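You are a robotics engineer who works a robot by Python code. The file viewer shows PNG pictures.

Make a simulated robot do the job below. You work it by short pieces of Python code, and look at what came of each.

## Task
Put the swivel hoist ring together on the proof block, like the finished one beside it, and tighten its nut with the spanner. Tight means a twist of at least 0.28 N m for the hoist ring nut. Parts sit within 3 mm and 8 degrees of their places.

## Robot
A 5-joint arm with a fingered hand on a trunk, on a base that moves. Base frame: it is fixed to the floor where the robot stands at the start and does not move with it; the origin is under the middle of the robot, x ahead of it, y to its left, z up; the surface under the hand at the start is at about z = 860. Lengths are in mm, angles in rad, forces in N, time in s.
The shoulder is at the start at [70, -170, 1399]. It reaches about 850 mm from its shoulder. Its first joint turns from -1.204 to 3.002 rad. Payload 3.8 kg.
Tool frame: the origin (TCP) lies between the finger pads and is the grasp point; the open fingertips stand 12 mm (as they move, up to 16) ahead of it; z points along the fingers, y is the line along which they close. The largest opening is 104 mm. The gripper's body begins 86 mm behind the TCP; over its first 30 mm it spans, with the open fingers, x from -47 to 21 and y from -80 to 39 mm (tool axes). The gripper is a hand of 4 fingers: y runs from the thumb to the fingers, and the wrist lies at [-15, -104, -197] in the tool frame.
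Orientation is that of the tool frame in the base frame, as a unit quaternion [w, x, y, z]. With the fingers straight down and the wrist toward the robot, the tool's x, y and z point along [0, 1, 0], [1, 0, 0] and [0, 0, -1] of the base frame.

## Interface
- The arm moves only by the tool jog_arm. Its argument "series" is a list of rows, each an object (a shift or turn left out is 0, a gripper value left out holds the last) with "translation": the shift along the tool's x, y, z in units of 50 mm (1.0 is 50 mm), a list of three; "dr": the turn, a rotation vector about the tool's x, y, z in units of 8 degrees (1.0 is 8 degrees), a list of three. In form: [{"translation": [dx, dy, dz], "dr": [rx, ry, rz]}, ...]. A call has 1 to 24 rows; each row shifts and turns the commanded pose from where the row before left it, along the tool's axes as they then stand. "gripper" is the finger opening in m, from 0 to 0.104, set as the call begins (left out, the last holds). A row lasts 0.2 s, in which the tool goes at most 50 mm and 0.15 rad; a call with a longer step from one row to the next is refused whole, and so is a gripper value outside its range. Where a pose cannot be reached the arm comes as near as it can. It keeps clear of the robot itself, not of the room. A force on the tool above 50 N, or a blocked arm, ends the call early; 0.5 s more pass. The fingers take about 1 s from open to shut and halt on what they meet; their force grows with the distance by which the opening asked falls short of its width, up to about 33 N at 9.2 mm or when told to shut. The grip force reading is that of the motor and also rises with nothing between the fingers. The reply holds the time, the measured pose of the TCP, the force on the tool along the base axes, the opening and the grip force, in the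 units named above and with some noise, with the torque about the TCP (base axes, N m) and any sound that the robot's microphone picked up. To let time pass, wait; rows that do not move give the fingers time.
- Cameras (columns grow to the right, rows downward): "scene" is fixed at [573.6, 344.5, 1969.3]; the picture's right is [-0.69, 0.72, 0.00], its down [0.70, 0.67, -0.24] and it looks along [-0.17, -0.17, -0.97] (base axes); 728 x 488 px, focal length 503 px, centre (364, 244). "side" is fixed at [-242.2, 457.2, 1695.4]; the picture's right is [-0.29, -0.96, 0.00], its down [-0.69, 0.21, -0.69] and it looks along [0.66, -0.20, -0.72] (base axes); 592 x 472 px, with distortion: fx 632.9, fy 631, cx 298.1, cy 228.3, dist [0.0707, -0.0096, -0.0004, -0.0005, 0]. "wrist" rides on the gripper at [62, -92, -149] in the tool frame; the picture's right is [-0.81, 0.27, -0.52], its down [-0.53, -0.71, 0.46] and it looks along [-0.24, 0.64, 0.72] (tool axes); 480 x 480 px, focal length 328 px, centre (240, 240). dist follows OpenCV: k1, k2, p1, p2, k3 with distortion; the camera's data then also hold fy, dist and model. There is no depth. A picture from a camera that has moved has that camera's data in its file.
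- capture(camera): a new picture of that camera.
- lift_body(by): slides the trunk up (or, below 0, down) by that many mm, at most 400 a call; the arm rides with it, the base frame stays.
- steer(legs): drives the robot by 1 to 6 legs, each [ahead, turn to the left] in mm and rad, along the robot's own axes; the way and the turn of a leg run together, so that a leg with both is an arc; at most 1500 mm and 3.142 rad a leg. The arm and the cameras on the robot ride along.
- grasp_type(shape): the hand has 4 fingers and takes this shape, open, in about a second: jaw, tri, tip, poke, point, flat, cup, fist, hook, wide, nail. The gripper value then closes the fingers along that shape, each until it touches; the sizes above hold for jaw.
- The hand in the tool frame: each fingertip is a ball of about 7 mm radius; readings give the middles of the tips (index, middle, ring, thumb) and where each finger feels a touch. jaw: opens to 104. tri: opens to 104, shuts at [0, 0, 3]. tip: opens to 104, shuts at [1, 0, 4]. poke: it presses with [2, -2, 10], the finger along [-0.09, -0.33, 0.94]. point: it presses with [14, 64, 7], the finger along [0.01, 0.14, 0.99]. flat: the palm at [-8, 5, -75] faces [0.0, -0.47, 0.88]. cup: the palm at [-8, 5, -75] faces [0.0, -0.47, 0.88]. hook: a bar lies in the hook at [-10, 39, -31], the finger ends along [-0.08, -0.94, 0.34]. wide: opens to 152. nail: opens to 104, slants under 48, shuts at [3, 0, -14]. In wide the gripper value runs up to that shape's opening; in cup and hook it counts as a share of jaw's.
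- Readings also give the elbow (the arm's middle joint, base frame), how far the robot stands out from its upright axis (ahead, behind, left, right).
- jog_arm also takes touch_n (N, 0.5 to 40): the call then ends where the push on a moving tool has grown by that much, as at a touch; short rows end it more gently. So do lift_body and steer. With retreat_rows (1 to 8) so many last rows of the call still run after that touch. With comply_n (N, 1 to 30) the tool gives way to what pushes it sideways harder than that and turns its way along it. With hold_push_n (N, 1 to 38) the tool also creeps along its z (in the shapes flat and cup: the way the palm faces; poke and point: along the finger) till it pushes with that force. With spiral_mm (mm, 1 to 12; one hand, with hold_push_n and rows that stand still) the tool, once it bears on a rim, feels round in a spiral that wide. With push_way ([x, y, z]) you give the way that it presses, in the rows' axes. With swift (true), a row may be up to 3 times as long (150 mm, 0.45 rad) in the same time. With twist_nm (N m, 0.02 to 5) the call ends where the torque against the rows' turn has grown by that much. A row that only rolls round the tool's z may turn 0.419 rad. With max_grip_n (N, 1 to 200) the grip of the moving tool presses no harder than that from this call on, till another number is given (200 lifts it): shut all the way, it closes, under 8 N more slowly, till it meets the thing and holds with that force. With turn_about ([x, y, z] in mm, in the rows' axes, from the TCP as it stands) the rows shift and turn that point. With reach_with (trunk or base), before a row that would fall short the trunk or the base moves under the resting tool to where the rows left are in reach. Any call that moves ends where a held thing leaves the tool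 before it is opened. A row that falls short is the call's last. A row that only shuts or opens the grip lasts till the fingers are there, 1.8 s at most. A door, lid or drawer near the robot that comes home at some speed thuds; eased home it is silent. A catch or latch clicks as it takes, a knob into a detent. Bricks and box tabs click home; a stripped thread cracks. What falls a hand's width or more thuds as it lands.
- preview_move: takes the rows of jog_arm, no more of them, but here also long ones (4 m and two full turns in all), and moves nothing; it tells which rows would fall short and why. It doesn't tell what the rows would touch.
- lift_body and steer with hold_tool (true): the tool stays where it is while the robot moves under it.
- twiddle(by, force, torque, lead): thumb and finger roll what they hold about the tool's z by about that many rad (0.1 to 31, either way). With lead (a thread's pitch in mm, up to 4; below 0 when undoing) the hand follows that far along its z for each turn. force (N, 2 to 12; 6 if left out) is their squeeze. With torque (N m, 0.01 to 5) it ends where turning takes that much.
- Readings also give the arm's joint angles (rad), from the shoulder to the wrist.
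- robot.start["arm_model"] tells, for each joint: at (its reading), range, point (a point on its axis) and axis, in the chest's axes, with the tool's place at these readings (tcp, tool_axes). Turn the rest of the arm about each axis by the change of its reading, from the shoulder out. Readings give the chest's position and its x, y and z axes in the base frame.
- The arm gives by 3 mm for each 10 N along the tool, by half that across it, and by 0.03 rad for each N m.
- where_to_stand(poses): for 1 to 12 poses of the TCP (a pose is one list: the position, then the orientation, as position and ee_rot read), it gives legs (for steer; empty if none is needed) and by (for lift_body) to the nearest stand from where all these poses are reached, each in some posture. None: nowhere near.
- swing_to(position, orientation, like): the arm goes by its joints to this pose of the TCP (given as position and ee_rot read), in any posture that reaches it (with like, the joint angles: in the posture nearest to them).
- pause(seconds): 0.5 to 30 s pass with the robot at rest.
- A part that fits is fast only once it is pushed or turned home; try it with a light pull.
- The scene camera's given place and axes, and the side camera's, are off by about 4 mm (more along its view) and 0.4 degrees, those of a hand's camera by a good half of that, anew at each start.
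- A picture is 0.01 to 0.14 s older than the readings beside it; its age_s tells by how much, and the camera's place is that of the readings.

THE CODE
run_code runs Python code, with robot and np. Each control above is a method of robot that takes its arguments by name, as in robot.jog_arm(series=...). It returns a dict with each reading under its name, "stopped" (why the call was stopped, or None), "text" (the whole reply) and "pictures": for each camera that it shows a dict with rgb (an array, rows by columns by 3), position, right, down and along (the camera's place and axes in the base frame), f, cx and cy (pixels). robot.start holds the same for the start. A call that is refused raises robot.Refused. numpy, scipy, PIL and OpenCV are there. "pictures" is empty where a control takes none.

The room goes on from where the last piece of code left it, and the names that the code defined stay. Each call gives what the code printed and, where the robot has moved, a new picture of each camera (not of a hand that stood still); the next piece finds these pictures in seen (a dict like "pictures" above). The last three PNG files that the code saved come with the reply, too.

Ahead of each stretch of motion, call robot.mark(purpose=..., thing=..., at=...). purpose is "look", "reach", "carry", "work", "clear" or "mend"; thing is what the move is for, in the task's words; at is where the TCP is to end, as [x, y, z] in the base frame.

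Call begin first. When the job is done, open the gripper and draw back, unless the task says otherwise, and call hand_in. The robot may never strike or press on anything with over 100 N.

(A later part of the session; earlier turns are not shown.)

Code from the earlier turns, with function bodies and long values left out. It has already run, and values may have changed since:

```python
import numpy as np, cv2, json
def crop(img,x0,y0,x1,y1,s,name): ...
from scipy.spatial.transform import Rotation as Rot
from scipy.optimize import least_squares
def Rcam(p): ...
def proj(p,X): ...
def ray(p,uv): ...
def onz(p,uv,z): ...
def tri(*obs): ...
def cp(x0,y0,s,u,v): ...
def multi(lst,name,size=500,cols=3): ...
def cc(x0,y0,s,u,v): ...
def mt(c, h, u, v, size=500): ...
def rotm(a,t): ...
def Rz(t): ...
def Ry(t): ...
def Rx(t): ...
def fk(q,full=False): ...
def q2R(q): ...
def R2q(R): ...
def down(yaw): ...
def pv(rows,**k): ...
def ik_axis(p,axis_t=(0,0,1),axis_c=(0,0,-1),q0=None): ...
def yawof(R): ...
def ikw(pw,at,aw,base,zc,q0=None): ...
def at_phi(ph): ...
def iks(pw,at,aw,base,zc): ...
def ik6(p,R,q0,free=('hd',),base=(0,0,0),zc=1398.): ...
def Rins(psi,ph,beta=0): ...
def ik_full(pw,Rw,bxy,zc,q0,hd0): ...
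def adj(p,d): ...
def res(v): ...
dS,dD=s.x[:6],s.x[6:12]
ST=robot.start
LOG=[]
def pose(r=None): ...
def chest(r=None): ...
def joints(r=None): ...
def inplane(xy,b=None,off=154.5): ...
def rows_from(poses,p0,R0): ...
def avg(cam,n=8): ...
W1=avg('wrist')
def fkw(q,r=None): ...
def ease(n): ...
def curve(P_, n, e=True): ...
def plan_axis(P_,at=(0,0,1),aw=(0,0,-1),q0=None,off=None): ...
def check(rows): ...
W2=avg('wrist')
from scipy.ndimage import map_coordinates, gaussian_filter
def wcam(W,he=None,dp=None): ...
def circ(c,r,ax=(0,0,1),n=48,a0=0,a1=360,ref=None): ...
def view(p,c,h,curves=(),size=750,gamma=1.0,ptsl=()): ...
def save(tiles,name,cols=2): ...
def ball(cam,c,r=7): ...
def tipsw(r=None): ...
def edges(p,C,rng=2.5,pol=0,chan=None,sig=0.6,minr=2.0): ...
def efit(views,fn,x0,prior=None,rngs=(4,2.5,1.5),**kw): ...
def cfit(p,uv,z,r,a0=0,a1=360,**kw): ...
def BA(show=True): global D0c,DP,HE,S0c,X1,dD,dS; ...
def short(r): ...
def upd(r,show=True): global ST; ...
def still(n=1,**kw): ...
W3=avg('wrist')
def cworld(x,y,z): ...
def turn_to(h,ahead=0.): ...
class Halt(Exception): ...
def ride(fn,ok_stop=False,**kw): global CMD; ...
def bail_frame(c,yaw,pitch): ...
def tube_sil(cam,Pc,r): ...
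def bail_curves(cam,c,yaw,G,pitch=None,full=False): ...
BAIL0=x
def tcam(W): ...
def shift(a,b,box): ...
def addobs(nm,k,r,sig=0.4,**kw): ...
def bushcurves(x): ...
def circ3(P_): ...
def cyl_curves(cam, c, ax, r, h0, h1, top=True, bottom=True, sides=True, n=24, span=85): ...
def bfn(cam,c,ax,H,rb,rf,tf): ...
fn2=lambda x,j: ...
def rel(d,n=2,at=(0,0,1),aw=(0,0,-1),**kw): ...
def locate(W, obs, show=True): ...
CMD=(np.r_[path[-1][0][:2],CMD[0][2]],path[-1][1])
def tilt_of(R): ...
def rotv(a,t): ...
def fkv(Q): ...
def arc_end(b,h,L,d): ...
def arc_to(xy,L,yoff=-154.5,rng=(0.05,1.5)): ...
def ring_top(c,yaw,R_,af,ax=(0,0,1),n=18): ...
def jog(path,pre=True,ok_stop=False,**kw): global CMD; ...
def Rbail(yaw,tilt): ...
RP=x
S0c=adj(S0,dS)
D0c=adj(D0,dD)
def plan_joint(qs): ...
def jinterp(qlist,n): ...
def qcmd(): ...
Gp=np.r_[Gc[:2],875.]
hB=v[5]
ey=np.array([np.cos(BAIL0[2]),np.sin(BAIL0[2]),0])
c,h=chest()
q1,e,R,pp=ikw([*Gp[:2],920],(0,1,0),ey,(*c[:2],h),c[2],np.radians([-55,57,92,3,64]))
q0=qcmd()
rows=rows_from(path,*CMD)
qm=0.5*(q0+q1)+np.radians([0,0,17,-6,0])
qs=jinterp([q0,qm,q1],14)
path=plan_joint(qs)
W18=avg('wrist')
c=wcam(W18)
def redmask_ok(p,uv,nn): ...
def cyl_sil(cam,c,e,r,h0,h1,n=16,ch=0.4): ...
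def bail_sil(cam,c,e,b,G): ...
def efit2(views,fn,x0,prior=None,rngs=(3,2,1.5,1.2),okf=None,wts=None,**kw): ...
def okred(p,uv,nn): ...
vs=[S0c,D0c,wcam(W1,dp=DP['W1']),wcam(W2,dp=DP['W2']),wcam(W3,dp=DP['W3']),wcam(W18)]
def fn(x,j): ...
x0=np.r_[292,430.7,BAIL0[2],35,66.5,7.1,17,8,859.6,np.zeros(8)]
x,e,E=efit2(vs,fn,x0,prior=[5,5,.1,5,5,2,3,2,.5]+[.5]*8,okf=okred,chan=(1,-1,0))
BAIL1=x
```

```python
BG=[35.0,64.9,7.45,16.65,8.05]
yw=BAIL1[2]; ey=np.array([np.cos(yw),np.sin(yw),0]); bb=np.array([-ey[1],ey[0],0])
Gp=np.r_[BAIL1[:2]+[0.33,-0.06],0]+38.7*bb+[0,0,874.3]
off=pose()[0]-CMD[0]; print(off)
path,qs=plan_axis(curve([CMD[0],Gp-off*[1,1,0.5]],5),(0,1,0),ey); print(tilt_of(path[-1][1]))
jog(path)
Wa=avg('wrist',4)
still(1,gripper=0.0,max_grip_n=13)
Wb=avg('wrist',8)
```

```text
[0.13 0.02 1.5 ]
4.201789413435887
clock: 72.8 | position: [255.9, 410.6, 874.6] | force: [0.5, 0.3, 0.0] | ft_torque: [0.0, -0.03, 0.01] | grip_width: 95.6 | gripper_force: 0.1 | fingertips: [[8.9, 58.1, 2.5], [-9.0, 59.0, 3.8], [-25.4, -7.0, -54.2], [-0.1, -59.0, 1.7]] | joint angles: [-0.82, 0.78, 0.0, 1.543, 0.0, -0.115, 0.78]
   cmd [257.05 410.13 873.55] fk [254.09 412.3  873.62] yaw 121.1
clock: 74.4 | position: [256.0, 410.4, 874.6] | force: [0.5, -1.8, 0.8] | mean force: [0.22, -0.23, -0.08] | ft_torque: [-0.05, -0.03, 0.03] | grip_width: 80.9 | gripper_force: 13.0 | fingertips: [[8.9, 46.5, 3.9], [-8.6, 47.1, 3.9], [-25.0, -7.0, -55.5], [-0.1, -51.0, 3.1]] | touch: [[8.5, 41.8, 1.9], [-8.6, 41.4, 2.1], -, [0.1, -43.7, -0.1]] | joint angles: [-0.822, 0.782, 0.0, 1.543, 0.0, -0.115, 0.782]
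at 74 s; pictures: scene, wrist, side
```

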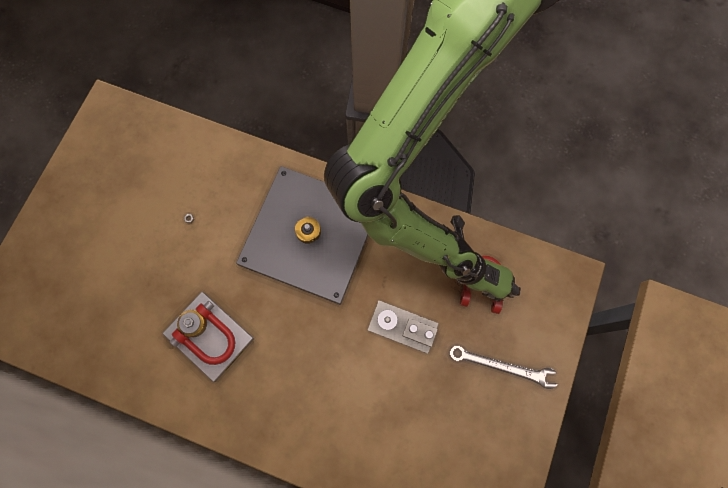

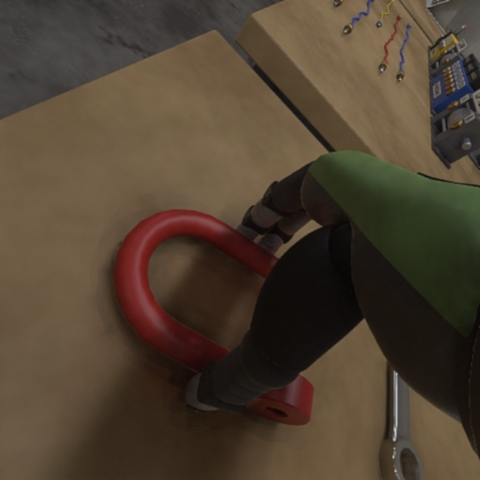

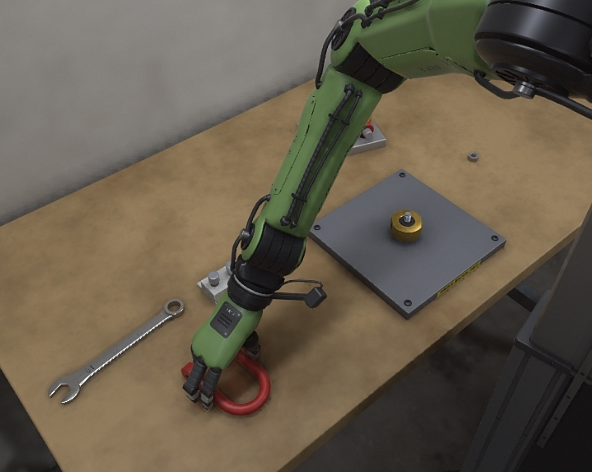

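```python
def okred2(p,uv,nn):
    src=p['fl']
    def px(q): return np.stack([map_coordinates(src[...,k],[q[:,1]-.5,q[:,0]-.5],order=1,mode='nearest') for k in range(3)],1)
    A,B=px(uv+2.4*nn),px(uv-2.4*nn); ra,rb=A[:,0]/(A[:,1]+2),B[:,0]/(B[:,1]+2)
    ro=np.minimum(ra,rb); ok=(np.maximum(ra,rb)>1.9)&(ro<1.75)
    if p.get('mask') is not None:
        m=p['mask']; ok&=m[np.clip(uv[:,1].astype(int),0,m.shape[0]-1),np.clip(uv[:,0].astype(int),0,m.shape[1]-1)]==0
    return ok
def polymask(*polys,shape=(480,480)):
    m=np.zeros(shape,np.uint8)
    for P_ in polys: cv2.fillPoly(m,[np.array(P_,np.int32)],1)
    return m
MB=polymask([(480,120),(310,150),(232,222),(236,240),(268,262),(247,325),(232,345),(197,368),(180,392),(190,416),(240,414),(262,396),(300,382),(310,360),(365,322),(480,480)])
def bail_tool(W,x0=None):
    t=tcam(W); t['mask']=MB
    def fr(x):
        Rr=Rot.from_rotvec(x[3:]).as_matrix(); return np.array(x[:3]),Rr@[0,1,0],Rr@[1,0,0]
    x0=[-38.5,-1.5,1,0,0,0] if x0 is None else x0
    x,e,E=efit2([t],lambda x,j:bail_sil(t,*fr(x),BG),x0,prior=[3,3,2,.05,.05,.05],okf=okred2,chan=(1,-1,0),rngs=(4,3,2,1.5,1.2))
    print('bail in tool',x[:3],np.degrees(x[3:]),round(e,2)); return x,fr(x),view(t,(215,320),120,bail_sil(t,*fr(x),BG),ptsl=E[0],gamma=0.7,size=900)
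xb,(bc,be,bbv),im=bail_tool(Wb); save([im],'a.png')
tp,tR=pose(); print('world',tp+tR@bc,np.degrees(np.arctan2(*(tR@be)[[1,0]])),np.degrees(np.arcsin((tR@be)[2])),np.degrees(np.arcsin((tR@bbv)[2])))
def place_pose(bc,be,bbv,psi,zeye=896.3,cen=None):
    cen=RP[:2] if cen is None else cen
    c_,e_,b_=bail_frame([*cen,zeye],psi,np.arcsin(9.2/100))
    Rw=np.array([b_,e_,np.cross(b_,e_)]).T@np.array([bbv,be,np.cross(bbv,be)])
    return c_-Rw@bc,Rw
psi=RP[2]; pP,RPl=place_pose(bc,be,bbv,psi); print(pP,tilt_of(RPl))
c,h=chest()
v,e=ik_full(pP,RPl,c[:2],1428,np.radians([-54,48,115,-24,39]),1.15); print(np.degrees(v),e); hP=v[5]; qP=v[:5]
q0=qcmd(); pth,qs=plan_axis([CMD[0]+[0,0,45]],CMD[1].T@[0,0,-1],(0,0,-1))
qs=jinterp([q0,qs[0],qP],9); path=plan_joint(qs)
for p,R in path: print(p.round(),round(np.degrees(yawof(R))),'eyes',(p+R@(bc+35*be))[2].round(),(p+R@(bc-35*be))[2].round(),'bow',(p+R@(bc+100*bbv)).round())
```

```text
bail in tool [-39.11  -1.8   -0.04] [ 0.52 -0.36  0.31] 0.4
world [290.32 429.   877.61] 120.76532185890561 -0.16386002467321478 -4.73390425109235
[403.61  59.69 892.93] 4.918924906386207
[-53.74  48.69 114.73 -22.52  38.47  65.28] 2.0861261984139798e-13
[258. 411. 881.] 123 eyes 883.0 884.0 bow [208. 377. 875.]
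[257. 412. 889.] 126 eyes 892.0 893.0 bow [209. 375. 884.]
[251. 410. 898.] 130 eyes 901.0 902.0 bow [205. 371. 893.]
[239. 407. 907.] 132 eyes 910.0 910.0 bow [195. 365. 901.]
[224. 401. 915.] 134 eyes 918.0 918.0 bow [181. 358. 909.]
[205. 395. 923.] 135 eyes 926.0 926.0 bow [163. 351. 917.]
[186. 388. 931.] 135 eyes 935.0 935.0 bow [144. 344. 926.]
[169. 382. 940.] 135 eyes 943.0 943.0 bow [126. 339. 934.]
[155. 378. 947.] 134 eyes 950.0 950.0 bow [113. 335. 941.]
at 74 s; pictures: a.png
```

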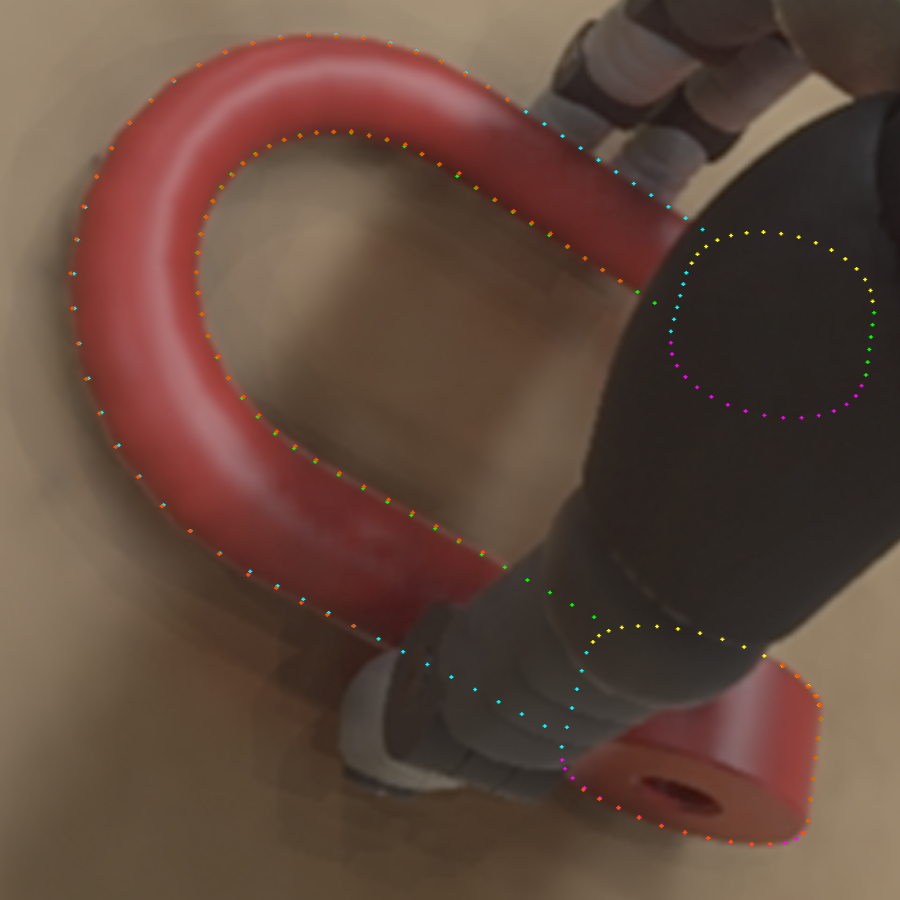

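```python
v,e=ik_full(pP,RPl,c[:2],1421,v[:5],v[5]); print(np.degrees(v),e); hP=v[5]; qP=v[:5]
robot.mark(purpose='carry',thing='bail of the hoist ring',at=[float(a) for a in pP])
pth,qq=plan_axis([CMD[0]+[0,0,45]],CMD[1].T@[0,0,-1],(0,0,-1))
qsL=jinterp([q0,qq[0],qP],10); pathL=plan_joint(qsL)
jog(pathL[:2])
Wc=avg('wrist',6); xb2,_,im=bail_tool(Wc,xb)
```

```text
[-54.02  50.07 116.2  -23.5   39.31  64.62] 1.5783517858923028e-13
clock: 75.3 | position: [256.9, 413.0, 889.8] | force: [1.3, 1.6, -5.7] | ft_torque: [0.05, -0.06, -0.03] | grip_width: 81.7 | gripper_force: 12.9 | fingertips: [[9.2, 45.5, 4.0], [-9.1, 46.0, 3.9], [-25.4, -6.2, -63.4], [1.7, -48.3, 2.3]] | touch: [[8.0, 42.0, 2.8], [-8.3, 41.3, 1.5], -, [1.1, -44.1, 0.6]] | joint angles: [-0.869, 0.846, 0.0, 1.581, 0.0, -0.082, 0.777]
   cmd [257.3  411.97 887.56] fk [257.34 412.64 889.3 ] yaw 126.2
bail in tool [-38.57  -1.43  -2.41] [ 0.53 -4.59  0.08] 0.4
at 75 s; pictures: scene, wrist, side
```

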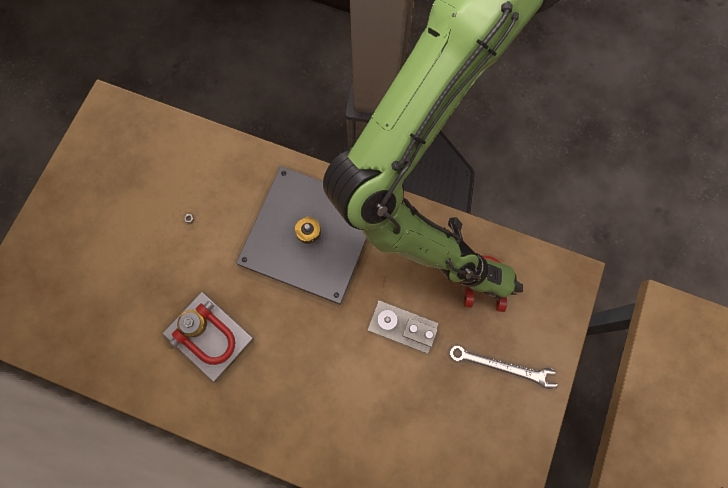

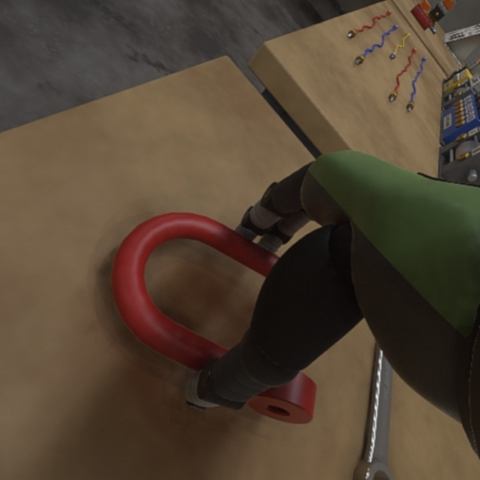

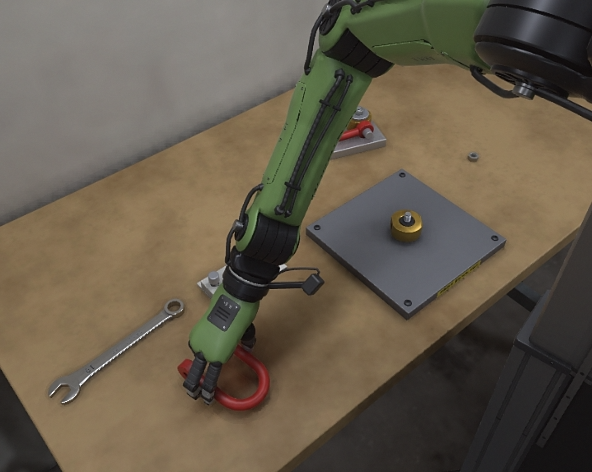

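```python
r=upd(robot.pause(seconds=0.8))
Wd=avg('wrist',6); xb3,_,im=bail_tool(Wd,xb2); save([im],'a.png')
print(pose()[1].T@np.array(r['ft_torque']),pose()[1].T@np.array(LOG[-2]['ft_torque']))
```

```text
clock: 76.1 | position: [257.1, 413.2, 889.6] | force: [-1.5, -1.2, -5.8] | mean force: [0.01, -0.16, -4.96] | ft_torque: [0.04, -0.04, -0.01] | grip_width: 81.7 | gripper_force: 12.7 | fingertips: [[9.2, 45.5, 4.0], [-9.1, 46.0, 3.9], [-24.4, -3.7, -65.8], [1.7, -48.3, 2.3]] | touch: [[9.1, 41.9, 2.4], [-7.7, 40.4, 1.7], -, [0.8, -44.4, 0.9]] | joint angles: [-0.867, 0.846, 0.0, 1.58, 0.0, -0.08, 0.78]
bail in tool [-38.49  -1.55  -2.74] [ 0.53 -5.    0.33] 0.39
[-0.01 -0.06  0.01] [-0.   -0.08  0.03]
at 76 s; pictures: scene, wrist, side, a.png
```

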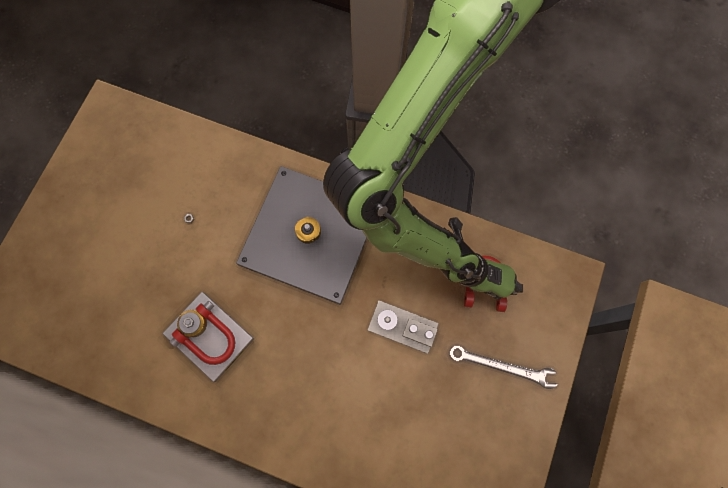

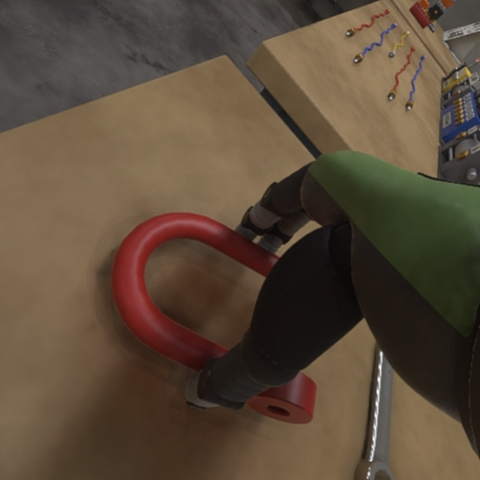

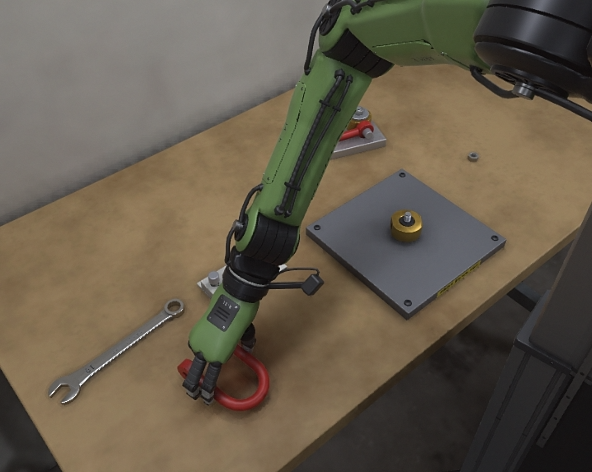

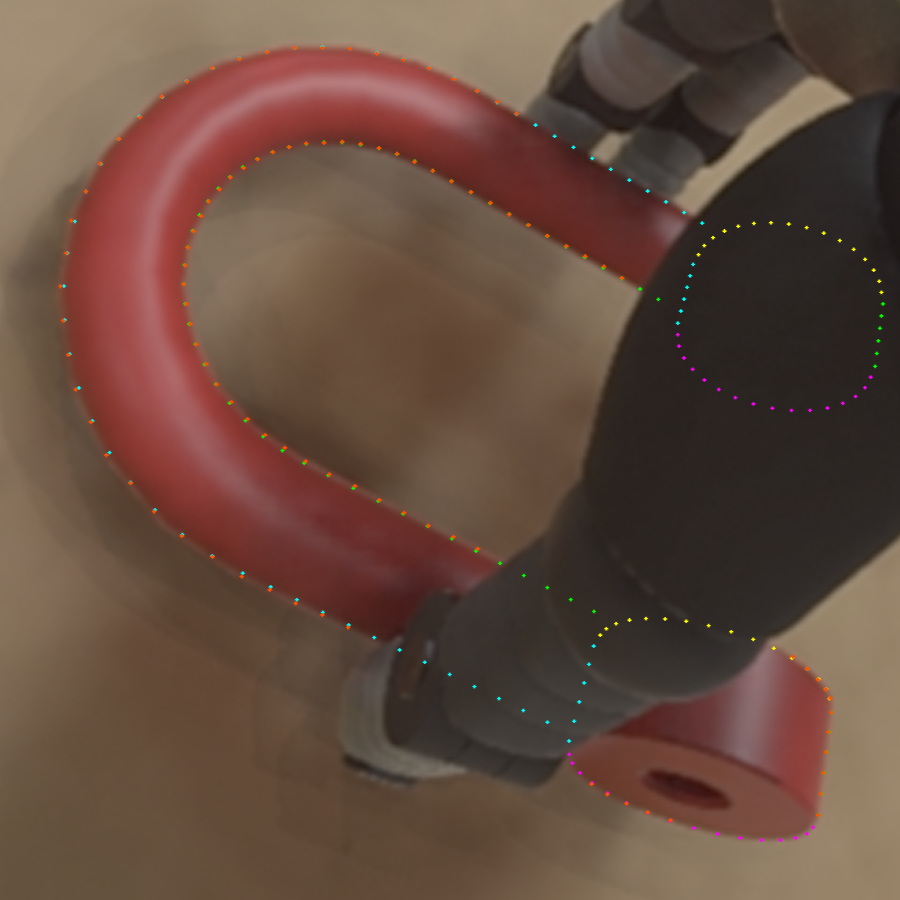

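```python
still(3,max_grip_n=21)
We=avg('wrist',6); xb4,_,im=bail_tool(We,xb3)
r=upd(robot.pause(seconds=0.8))
Wf=avg('wrist',6); xb5,_,im=bail_tool(Wf,xb4); print(shift(Wc,Wd,(100,205,200,330)),shift(We,Wf,(100,205,200,330)))
```

```text
clock: 77.7 | position: [256.7, 412.5, 888.4] | force: [0.1, 0.2, -4.8] | mean force: [0.2, -0.2, -5.31] | ft_torque: [0.0, -0.03, 0.02] | grip_width: 78.8 | gripper_force: 21.2 | fingertips: [[9.2, 45.5, 4.0], [-8.6, 45.7, 4.1], [-24.4, -3.7, -65.8], [0.2, -48.3, 3.1]] | touch: [[9.2, 42.4, 2.2], [-8.0, 42.7, 1.5], -, [-0.1, -44.1, 1.1]] | joint angles: [-0.866, 0.843, 0.0, 1.58, 0.0, -0.082, 0.777]
bail in tool [-38.59  -0.52  -3.78] [ 0.44 -5.78 -0.4 ] 0.39
clock: 78.5 | position: [257.3, 411.5, 887.1] | force: [-0.4, 0.8, -5.2] | mean force: [-0.17, 0.06, -5.09] | ft_torque: [0.06, -0.08, 0.01] | grip_width: 78.8 | gripper_force: 20.5 | fingertips: [[9.2, 45.5, 4.0], [-9.2, 44.9, 4.0], [-24.4, -3.7, -65.8], [0.1, -48.2, 3.3]] | touch: [[9.4, 42.0, 1.6], [-9.1, 40.7, 1.9], -, [1.0, -44.3, 1.3]] | joint angles: [-0.866, 0.841, 0.0, 1.578, 0.0, -0.08, 0.775]
bail in tool [-38.06  -1.49  -4.49] [ 0.16 -6.73  0.63] 0.38
[0.02 0.03] [-0.72 -0.01]
at 78 s; pictures: scene, wrist, side
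```

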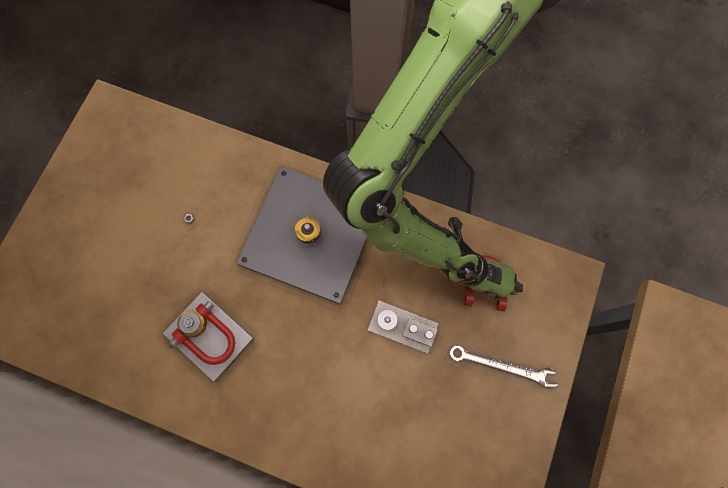

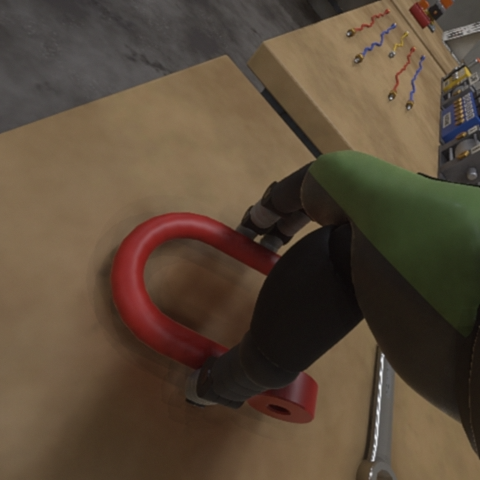

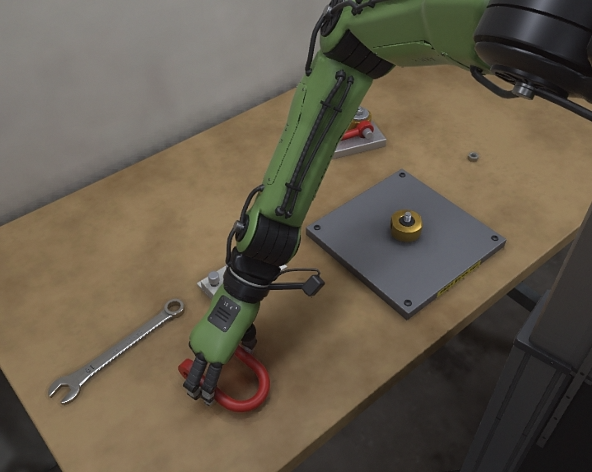

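```python
still(2,max_grip_n=13)
Wg=avg('wrist',6)
r=upd(robot.pause(seconds=0.5))
Wh=avg('wrist',6); xb6,(bc,be,bbv),im=bail_tool(Wh,xb5); print(shift(Wf,Wg,(100,205,200,330)),shift(Wg,Wh,(100,205,200,330)))
pP,RPl=place_pose(bc,be,bbv,psi); print(pP,tilt_of(RPl))
c,h=chest()
v,e=ik_full(pP,RPl,c[:2],1421,v[:5],v[5]); print(np.degrees(v),e); hP=v[5]; qP=v[:5]
q0=qcmd(); pth,qq=plan_axis([CMD[0]+[0,0,25]],Rbail(0,2).T@[0,0,-1],(0,0,-1))
pathL=plan_joint(jinterp([q0,qq[0],qP],9))
for p,R in pathL: print(p.round(),round(np.degrees(yawof(R))),'eyes',(p+R@(bc+35*be))[2].round(),(p+R@(bc-35*be))[2].round(),'bow',(p+R@(bc+100*bbv)).round())
```

```text
clock: 79.3 | position: [257.3, 411.5, 887.1] | force: [0.1, -0.3, -5.1] | mean force: [-0.29, 0.23, -5.3] | ft_torque: [0.02, -0.01, -0.03] | grip_width: 81.2 | gripper_force: 13.3 | fingertips: [[9.2, 45.5, 4.0], [-8.7, 45.9, 3.4], [-24.4, -3.7, -65.8], [1.2, -48.3, 1.6]] | touch: [[8.9, 42.2, 3.2], [-7.8, 41.3, 1.8], -, [1.5, -44.3, 1.3]] | joint angles: [-0.866, 0.841, 0.0, 1.578, 0.0, -0.08, 0.775]
clock: 79.8 | position: [257.3, 411.5, 887.1] | force: [0.3, 0.5, -5.5] | mean force: [0.09, 0.27, -5.18] | ft_torque: [-0.01, -0.01, 0.0] | grip_width: 81.2 | gripper_force: 13.1 | fingertips: [[8.8, 47.1, 3.9], [-8.7, 45.9, 3.4], [-24.4, -3.7, -65.8], [1.2, -48.3, 1.6]] | touch: [[9.1, 41.7, 2.7], [-8.1, 42.0, 2.2], -, [1.3, -43.4, 1.1]] | joint angles: [-0.866, 0.841, 0.0, 1.578, 0.0, -0.08, 0.775]
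bail in tool [-38.22  -1.16  -4.95] [ 0.33 -8.03  0.38] 0.38
[-0.32  2.12] [ 0.42 -0.55]
[403.95  58.9  893.2 ] -2.7546655645043665
[-57.81  56.16 112.8  -14.47  51.3   66.65] 1.8061195659352837e-13
[257. 412. 892.] 127 eyes 900.0 900.0 bow [210. 376. 878.]
[255. 412. 897.] 128 eyes 905.0 905.0 bow [208. 375. 884.]
[250. 410. 904.] 129 eyes 911.0 911.0 bow [203. 372. 892.]
[241. 407. 911.] 130 eyes 918.0 918.0 bow [194. 368. 900.]
[227. 402. 920.] 131 eyes 925.0 925.0 bow [181. 362. 909.]
[211. 395. 929.] 131 eyes 934.0 934.0 bow [166. 354. 920.]
[194. 386. 938.] 132 eyes 942.0 942.0 bow [149. 345. 930.]
[178. 378. 947.] 132 eyes 951.0 951.0 bow [133. 337. 940.]
[166. 372. 955.] 133 eyes 958.0 958.0 bow [121. 330. 949.]
at 80 s; pictures: scene, wrist, side
```

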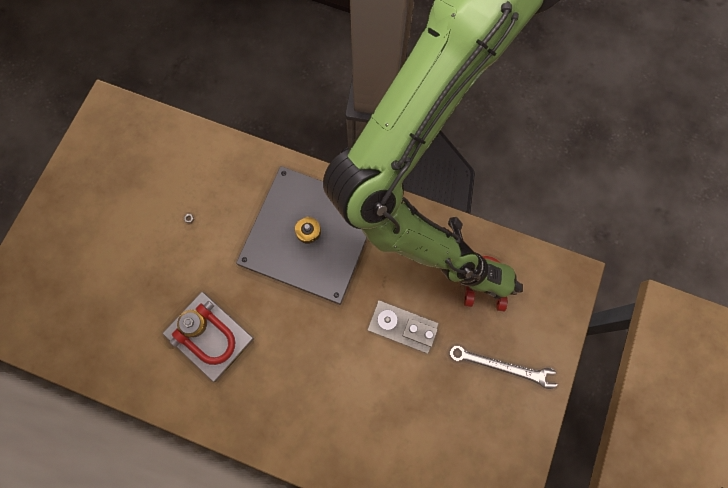

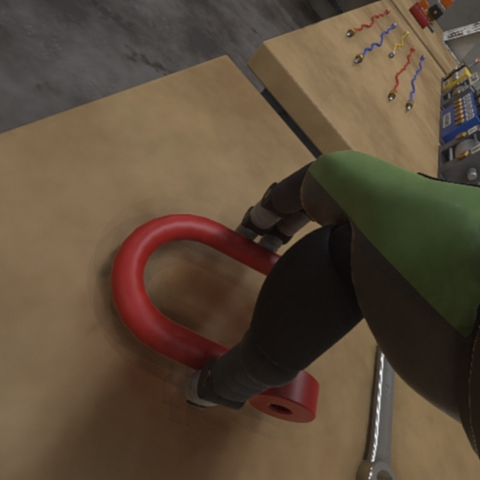

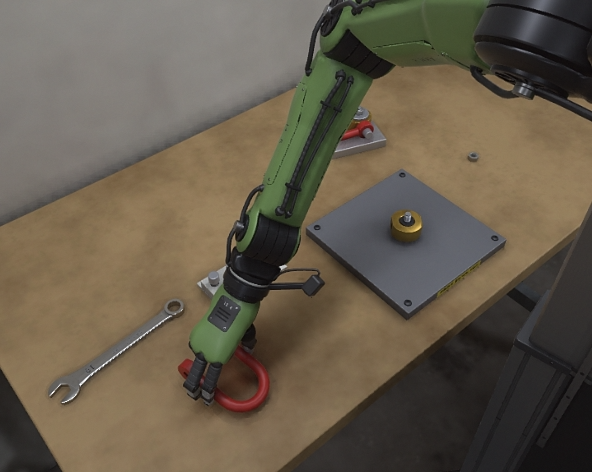

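```python
robot.mark(purpose='mend',thing='bail of the hoist ring',at=[float(a) for a in Gp+10*bb])
path,qs=plan_axis(curve([CMD[0],np.r_[CMD[0][:2],875.0]],3),CMD[1].T@[0,0,-1],(0,0,-1))
jog(path)
still(1,gripper=0.098)
Wi=avg('wrist',6); xb7,(bc,be,bbv),im=bail_tool(Wi,xb)
tp,tR=pose(); cw=tp+tR@bc; yw=np.arctan2(*(tR@be)[[1,0]]); print('world',cw,np.degrees(yw),np.degrees(np.arcsin((tR@bbv)[2])))
```

```text
clock: 80.9 | position: [256.7, 413.8, 874.5] | force: [1.1, 0.2, -3.8] | ft_torque: [-0.04, 0.01, 0.0] | grip_width: 80.5 | gripper_force: 13.3 | fingertips: [[8.8, 47.1, 3.9], [-8.7, 45.9, 3.4], [-24.4, -3.7, -65.8], [1.2, -48.3, 1.6]] | touch: [[9.0, 42.5, 1.6], [-9.0, 41.8, 3.8], -, [1.8, -44.1, 1.1]] | joint angles: [-0.822, 0.785, 0.0, 1.546, 0.0, -0.115, 0.777]
   cmd [257.3  411.97 875.  ] fk [256.48 412.62 875.53] yaw 121.7
clock: 82.2 | position: [255.0, 414.6, 874.6] | force: [0.1, -0.8, -0.1] | mean force: [-0.13, 0.38, -1.3] | ft_torque: [0.03, 0.0, -0.03] | grip_width: 96.5 | gripper_force: 0.1 | fingertips: [[9.0, 53.7, 5.8], [-9.7, 55.7, 3.9], [-24.3, -7.4, -57.1], [0.2, -57.5, 1.4]] | joint angles: [-0.815, 0.78, 0.0, 1.541, 0.0, -0.113, 0.77]
bail in tool [-39.02  -1.81   0.43] [ 0.86 -0.03  0.3 ] 0.39
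world [289.1  433.44 877.42] 121.25522988406385 -4.830101754744905
at 82 s; pictures: scene, wrist, side
```

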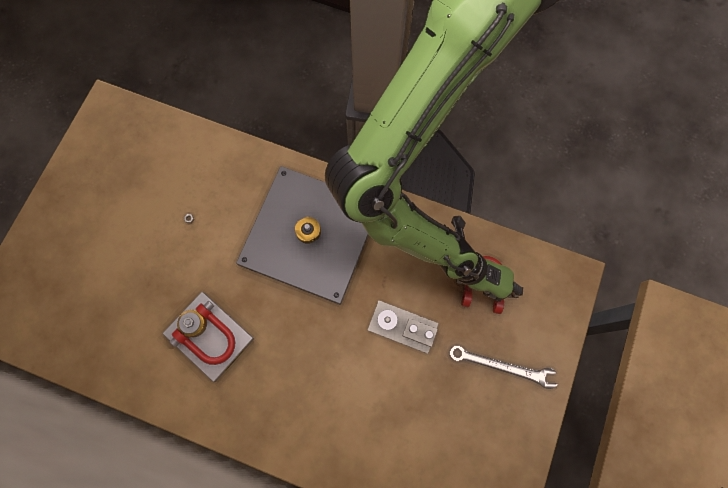

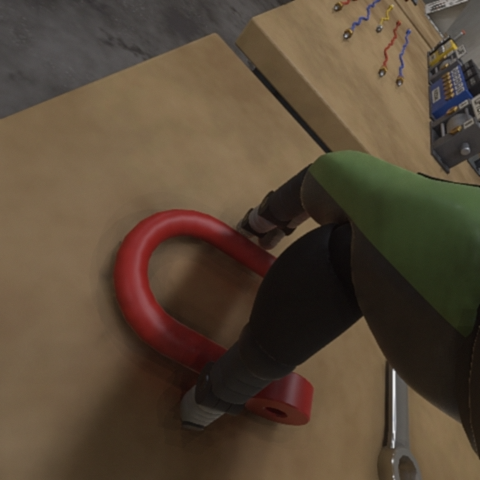

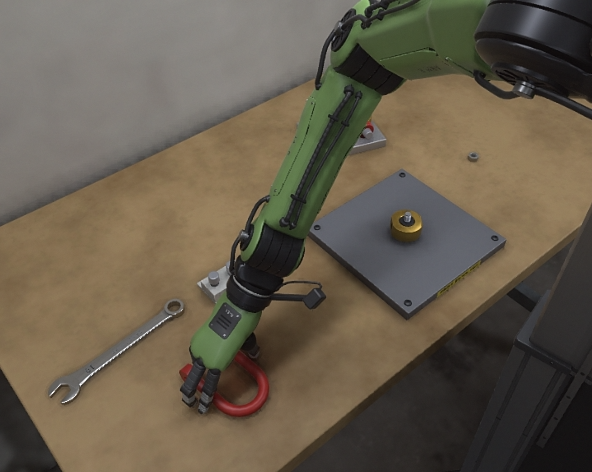

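```python
ey=np.array([np.cos(yw),np.sin(yw),0]); bb=np.array([-ey[1],ey[0],0])
path,qs=plan_axis(curve([CMD[0],CMD[0]+10*bb+[0,0,-1.3]],2),(0,1,0),ey); jog(path)
still(1,gripper=0.0,max_grip_n=12)
Wb=avg('wrist',6); xb,(bc,be,bbv),im=bail_tool(Wb,[-49,-1.5,0.5,0,0,0])
pP,RPl=place_pose(bc,be,bbv,psi); print(pP,tilt_of(RPl))
c,h=chest()
v,e=ik_full(pP,RPl,c[:2],1421,v[:5],v[5]); print(np.degrees(v),e); hP=v[5]; qP=v[:5]
robot.mark(purpose='carry',thing='bail of the hoist ring',at=[float(a) for a in pP])
q0=qcmd(); pth,qq=plan_axis([CMD[0]+[0,0,45]],CMD[1].T@[0,0,-1],(0,0,-1))
pathL=plan_joint(jinterp([q0,qq[0],qP],10))
jog(pathL[:2])
Wc=avg('wrist',6); xb2,_,im=bail_tool(Wc,xb); print(pose()[1].T@np.array(ST['ft_torque']))
```

```text
clock: 83.0 | position: [246.7, 407.3, 874.2] | force: [-0.1, 0.3, 1.5] | ft_torque: [-0.02, 0.0, 0.01] | grip_width: 96.5 | gripper_force: 0.0 | fingertips: [[7.2, 51.8, 5.2], [-9.7, 55.7, 3.9], [-24.6, -7.6, -54.8], [0.2, -57.5, 1.4]] | joint angles: [-0.817, 0.761, 0.0, 1.566, 0.0, -0.138, 0.752]
   cmd [248.75 406.78 873.7 ] fk [246.74 407.1  872.26] yaw 121.6
clock: 84.6 | position: [246.8, 407.8, 874.3] | force: [-0.2, -0.5, -0.4] | mean force: [0.13, -0.26, 0.06] | ft_torque: [0.07, 0.0, 0.01] | grip_width: 87.3 | gripper_force: 13.0 | fingertips: [[8.8, 50.6, 5.6], [-9.3, 47.3, 4.1], [-24.5, -6.9, -61.5], [1.2, -47.5, 2.5]] | touch: [[9.4, 43.4, -1.5], [-9.2, 42.2, 3.3], -, [1.2, -43.1, 0.8]] | joint angles: [-0.815, 0.763, 0.0, 1.564, 0.0, -0.136, 0.754]
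bail in tool [-48.89  -0.98   0.54] [ 0.95 -0.35  0.85] 0.36
[393.82  61.09 892.65] 4.934220307608143
[-54.08  47.73 117.25 -24.04  36.66  64.77] 3.8165437573981536e-13
clock: 86.1 | position: [247.1, 408.1, 888.8] | force: [-0.1, 0.3, -5.2] | ft_torque: [-0.01, -0.01, 0.0] | grip_width: 87.4 | gripper_force: 11.5 | fingertips: [[8.6, 48.3, 6.0], [-9.3, 47.3, 4.1], [-24.6, -4.6, -65.0], [1.2, -47.5, 2.5]] | touch: [[8.4, 42.1, -0.4], [-8.7, 41.9, 3.1], -, [0.8, -42.8, 1.3]] | joint angles: [-0.866, 0.829, 0.0, 1.606, 0.0, -0.106, 0.761]
   cmd [249.09 408.34 887.72] fk [247.35 409.48 888.83] yaw 126.2
bail in tool [-48.84  -0.94  -0.68] [ 1.82 -2.5   0.37] 0.36
[ 0.01 -0.   -0.  ]
at 86 s; pictures: scene, wrist, side
```

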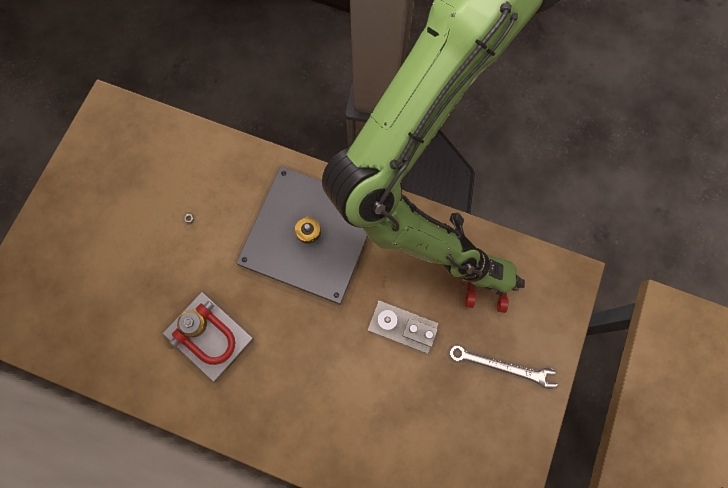

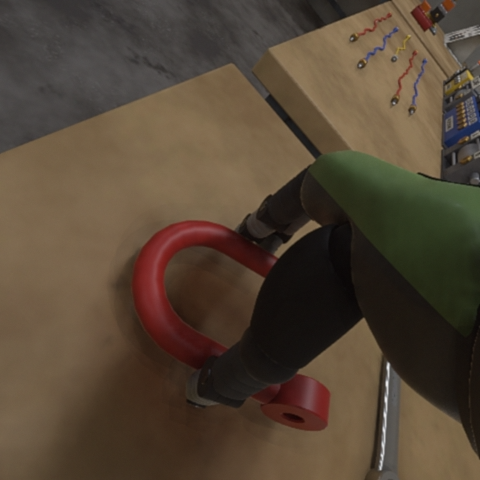

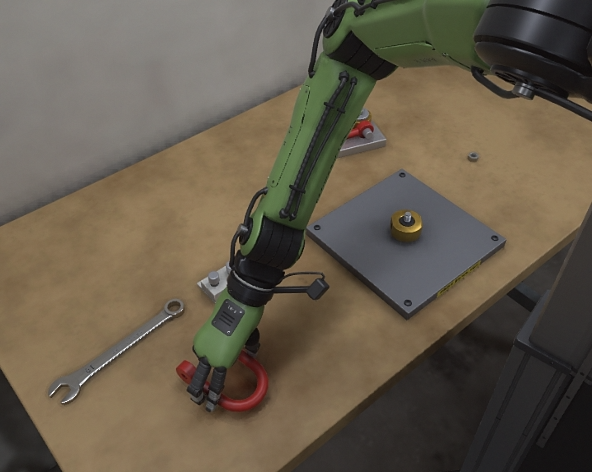

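```python
jog(pathL[2:])
Wd=avg('wrist',6); xb3,(bc,be,bbv),im=bail_tool(Wd,xb2)
tp,tR=pose(); low=min((tp+tR@(bc+35*be))[2]-16.7,(tp+tR@(bc-35*be))[2]-16.7,(tp+tR@(bc+100*bbv))[2]-7.5); print('lowest',low)
if abs(xb3[4]-xb2[4])>0.05 or low<933: raise Halt('check')
pP,RPl=place_pose(bc,be,bbv,psi); c,h=chest()
v,e=ik_full(pP,RPl,c[:2],1425,v[:5],v[5]); print(np.degrees(v),e); hP=v[5]
turn_to(hP)
W20=avg('wrist',8); xb4,(bc,be,bbv),im=bail_tool(W20,xb3)
tp,tR=pose(); print('world',tp+tR@bc,np.degrees(np.arctan2(*(tR@be)[[1,0]])),np.degrees(np.arcsin((tR@be)[2])),np.degrees(np.arcsin((tR@bbv)[2])))
c=wcam(W20)
save([view(c,(240,340),120,ring_top(np.r_[RP[:2],909.4],RP[2],27.85,25.5),gamma=0.7,size=900)],'a.png')
```

```text
clock: 88.1 | position: [147.6, 368.1, 952.2] | force: [-0.8, -0.7, -5.4] | ft_torque: [0.06, 0.01, -0.03] | grip_width: 87.4 | gripper_force: 11.8 | fingertips: [[8.6, 48.3, 6.0], [-9.3, 47.3, 4.1], [-24.6, -4.6, -65.0], [1.2, -47.5, 2.5]] | touch: [[8.3, 42.3, -0.2], [-9.2, 42.4, 2.2], -, [0.5, -43.6, 1.3]] | joint angles: [-0.946, 0.836, 0.0, 2.04, 0.0, -0.408, 0.632]
   cmd [146.05 368.94 952.75] fk [146.5  369.94 952.81] yaw 135.6
bail in tool [-48.75  -0.93  -1.49] [ 1.48 -3.65  0.54] 0.37
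lowest 935.2703198661263
[-55.38  49.81 114.92 -19.28  41.61  65.66] 2.937233168801617e-13
clock: 91.0 | position: [393.9, 63.7, 951.7] | force: [0.5, -1.0, -5.6] | ft_torque: [0.0, 0.02, 0.01] | grip_width: 85.7 | gripper_force: 12.4 | fingertips: [[8.6, 48.3, 6.0], [-9.3, 47.3, 4.1], [-24.8, -4.0, -66.0], [0.2, -47.7, 3.5]] | touch: [[8.4, 42.3, 1.1], [-8.4, 42.8, 3.1], -, [0.7, -42.9, 0.8]] | joint angles: [-0.944, 0.833, 0.0, 2.037, 0.0, -0.408, 0.637]
   chest [   3.7   -0.1 1482.5] heading 65.56 cmd [392.53  64.26 953.25] fk [393.94  64.32 952.55]
bail in tool [-49.16  -0.62  -1.92] [ 2.54 -3.88  0.25] 0.36
world [441.07  51.1  957.76] 75.33709614149137 -1.5429793049397074 -8.736421631534258
at 91 s; pictures: scene, wrist, side, a.png
```

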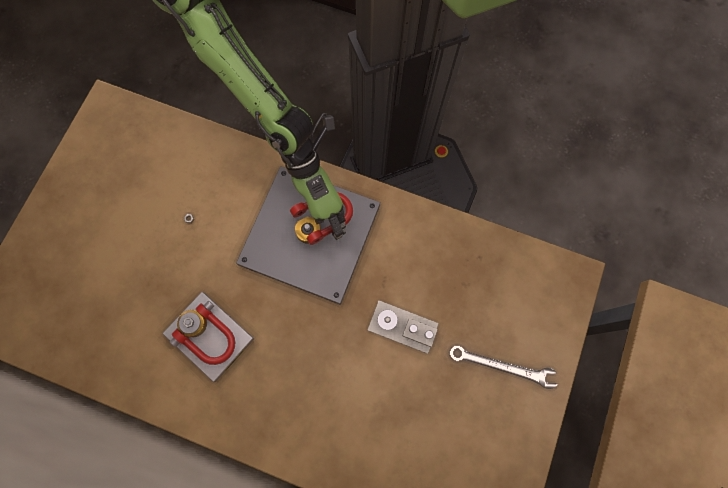

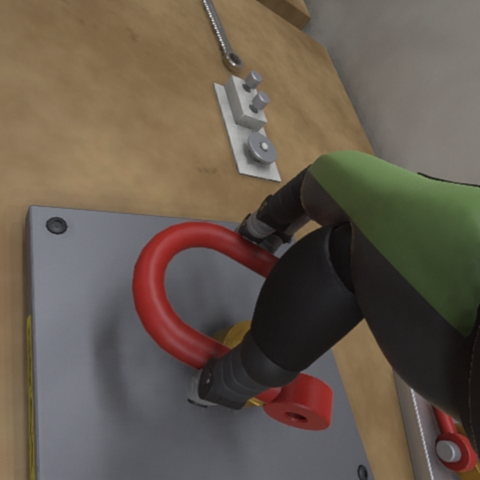

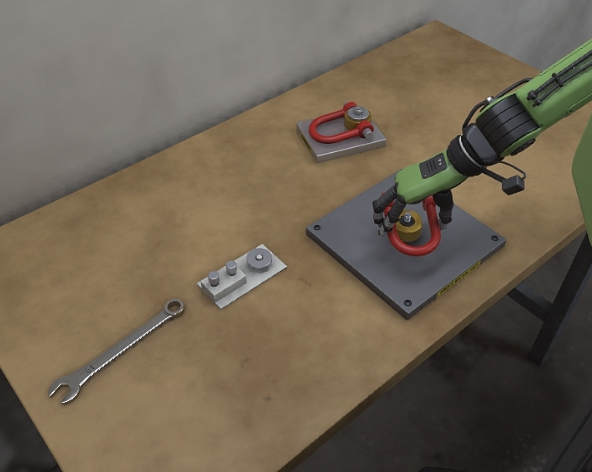

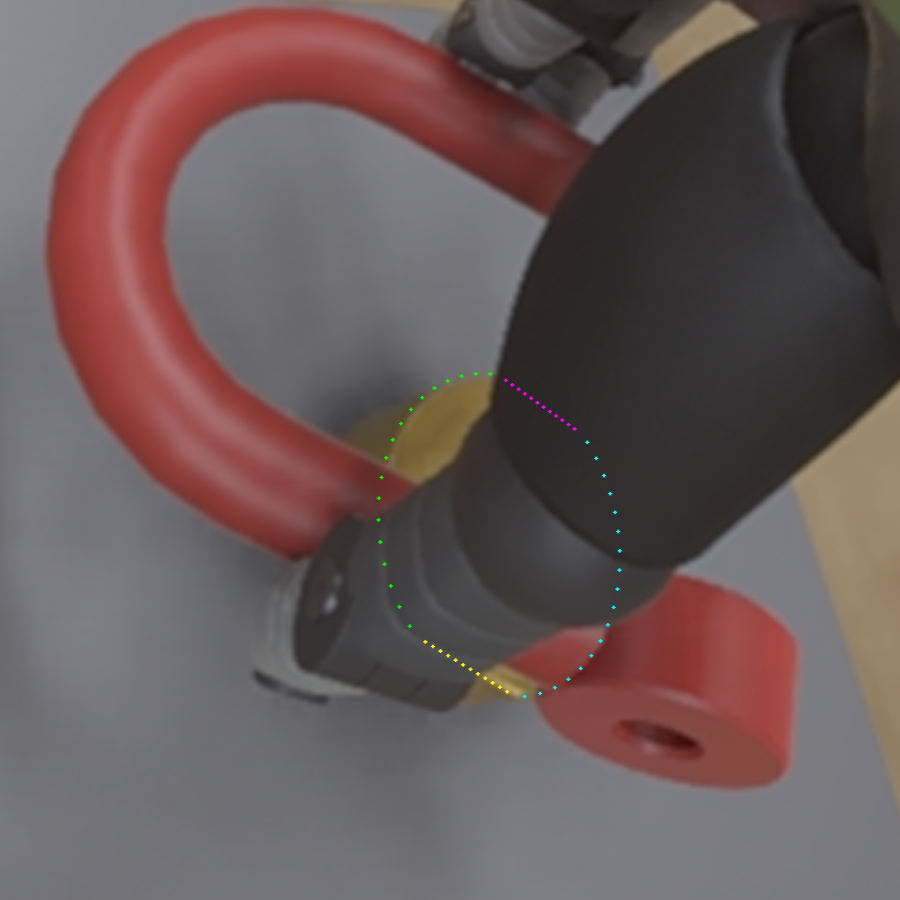

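```python
B6=dict(rngs=(2.5,1.5))
dp=locate(W20,[('b2',6.3,B6),('b3',6.3,B6)])
def true_pose(W,dp): return W['tp']+dp[:3],Rot.from_rotvec(dp[3:]).as_matrix()@W['tR']
def solve_trunk(pw,Rw):
    c,h=chest()
    def f(v):
        P_,R=fk(v[:5]); return np.r_[Rz(h)@P_+[c[0],c[1],v[5]]-pw,300*Rot.from_matrix(Rw.T@Rz(h)@R).as_rotvec()]
    s=least_squares(f,np.r_[joints(),c[2]-50],x_scale=[1,1,1,1,1,300]); return s.x[:5],s.x[5],np.linalg.norm(s.fun)
tp,tR=true_pose(W20,dp)
pP,RPl=place_pose(bc,be,bbv,psi); print(pP-tp,np.degrees(Rot.from_matrix(RPl@tR.T).as_rotvec()))
pc=CMD[0]+(pP-tp); Rc=RPl@tR.T@CMD[1]
q,zf,e=solve_trunk(pc,Rc); print(np.degrees(q),zf,e)
path=plan_joint(jinterp([qcmd(),q],2)); print(path[-1][0]-CMD[0])
jog(path)
tp,tR=pose(); zeye=(tp+tR@bc)[2]; print('eye z',zeye)
ride(robot.lift_body,by=float(930.5-zeye))
W21=avg('wrist',8); xb5,(bc,be,bbv),im=bail_tool(W21,xb4)
dp=locate(W21,[('b2',6.3,B6)]); tp,tR=true_pose(W21,dp)
def rep(tp,tR):
    cw=tp+tR@bc; e_=np.array([np.cos(psi),np.sin(psi)]); b_=np.array([-e_[1],e_[0]]); d=cw[:2]-RP[:2]
    print('eye centre: along pins %.2f, toward bow %.2f, z %.1f, yaw err %.2f roll %.2f pitch %.2f'%(d@e_,d@b_,cw[2],np.degrees(np.arctan2(*(tR@be)[[1,0]])-psi),np.degrees(np.arcsin((tR@be)[2])),np.degrees(np.arcsin((tR@bbv)[2]))))
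rep(tp,tR)
S2=adj(avg('scene',12),dS); D2=adj(avg('side',12),dD); c=wcam(W21,dp=dp)
def ov(cam): return ring_top(np.r_[RP[:2],909.4],RP[2],27.85,25.5)+bail_sil(cam,tp+tR@bc,tR@be,tR@bbv,BG)
save([view(S2,(318,222),40,ov(S2)),view(D2,(408,228),40,ov(D2)),view(c,(260,360),100,ov(c),gamma=0.7)],'a.png')
```

```text
pose corr [-0.15 -0.59  0.32] [-0.   -0.06 -0.35] 1.3399077511398299
[ -0.2   -1.77 -58.81] [ 2.4   2.93 -1.3 ]
[-54.72  48.22 114.53 -18.6   40.35] 1427.803253200301 1.9905669247078242e-13
[-0.2  -1.77 -4.11]
clock: 92.3 | position: [392.3, 62.1, 949.1] | force: [0.2, 0.3, -5.1] | ft_torque: [-0.03, 0.0, -0.01] | grip_width: 86.5 | gripper_force: 12.2 | fingertips: [[8.0, 50.1, 5.5], [-9.3, 47.3, 4.1], [-24.8, -4.0, -66.0], [0.2, -47.7, 3.5]] | touch: [[7.8, 43.6, 0.3], [-8.6, 42.6, 3.1], -, [0.3, -42.2, 1.1]] | joint angles: [-0.953, 0.836, 0.0, 1.99, 0.0, -0.319, 0.696]
   cmd [392.32  62.49 949.13] fk [392.55  62.73 949.87] yaw 74.3
eye z 952.4054925875472
clock: 93.3 | position: [393.2, 62.0, 927.9] | force: [-0.3, 1.2, -5.0] | ft_torque: [0.0, 0.02, -0.01] | grip_width: 86.5 | gripper_force: 11.8 | fingertips: [[8.0, 50.1, 5.5], [-9.3, 47.3, 4.1], [-24.8, -4.0, -66.0], [0.2, -47.7, 3.5]] | touch: [[7.8, 43.0, 1.2], [-8.6, 43.3, 2.2], -, [-0.8, -43.6, 0.9]] | joint angles: [-0.956, 0.84, 0.0, 1.995, 0.0, -0.321, 0.7]
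   chest [   2.6    0.2 1461.9] heading 65.58 cmd [392.02  61.13 925.63] fk [391.35  61.53 927.49]
bail in tool [-49.18  -0.69  -2.13] [ 2.42 -4.33  0.32] 0.36
pose corr [-1.02 -0.42 -0.24] [-0.09  0.07  0.24] 1.9535427717102667
eye centre: along pins -0.17, toward bow 1.36, z 931.1, yaw err -0.00 roll 0.01 pitch -5.85
at 93 s; pictures: scene, wrist, side, a.png
```

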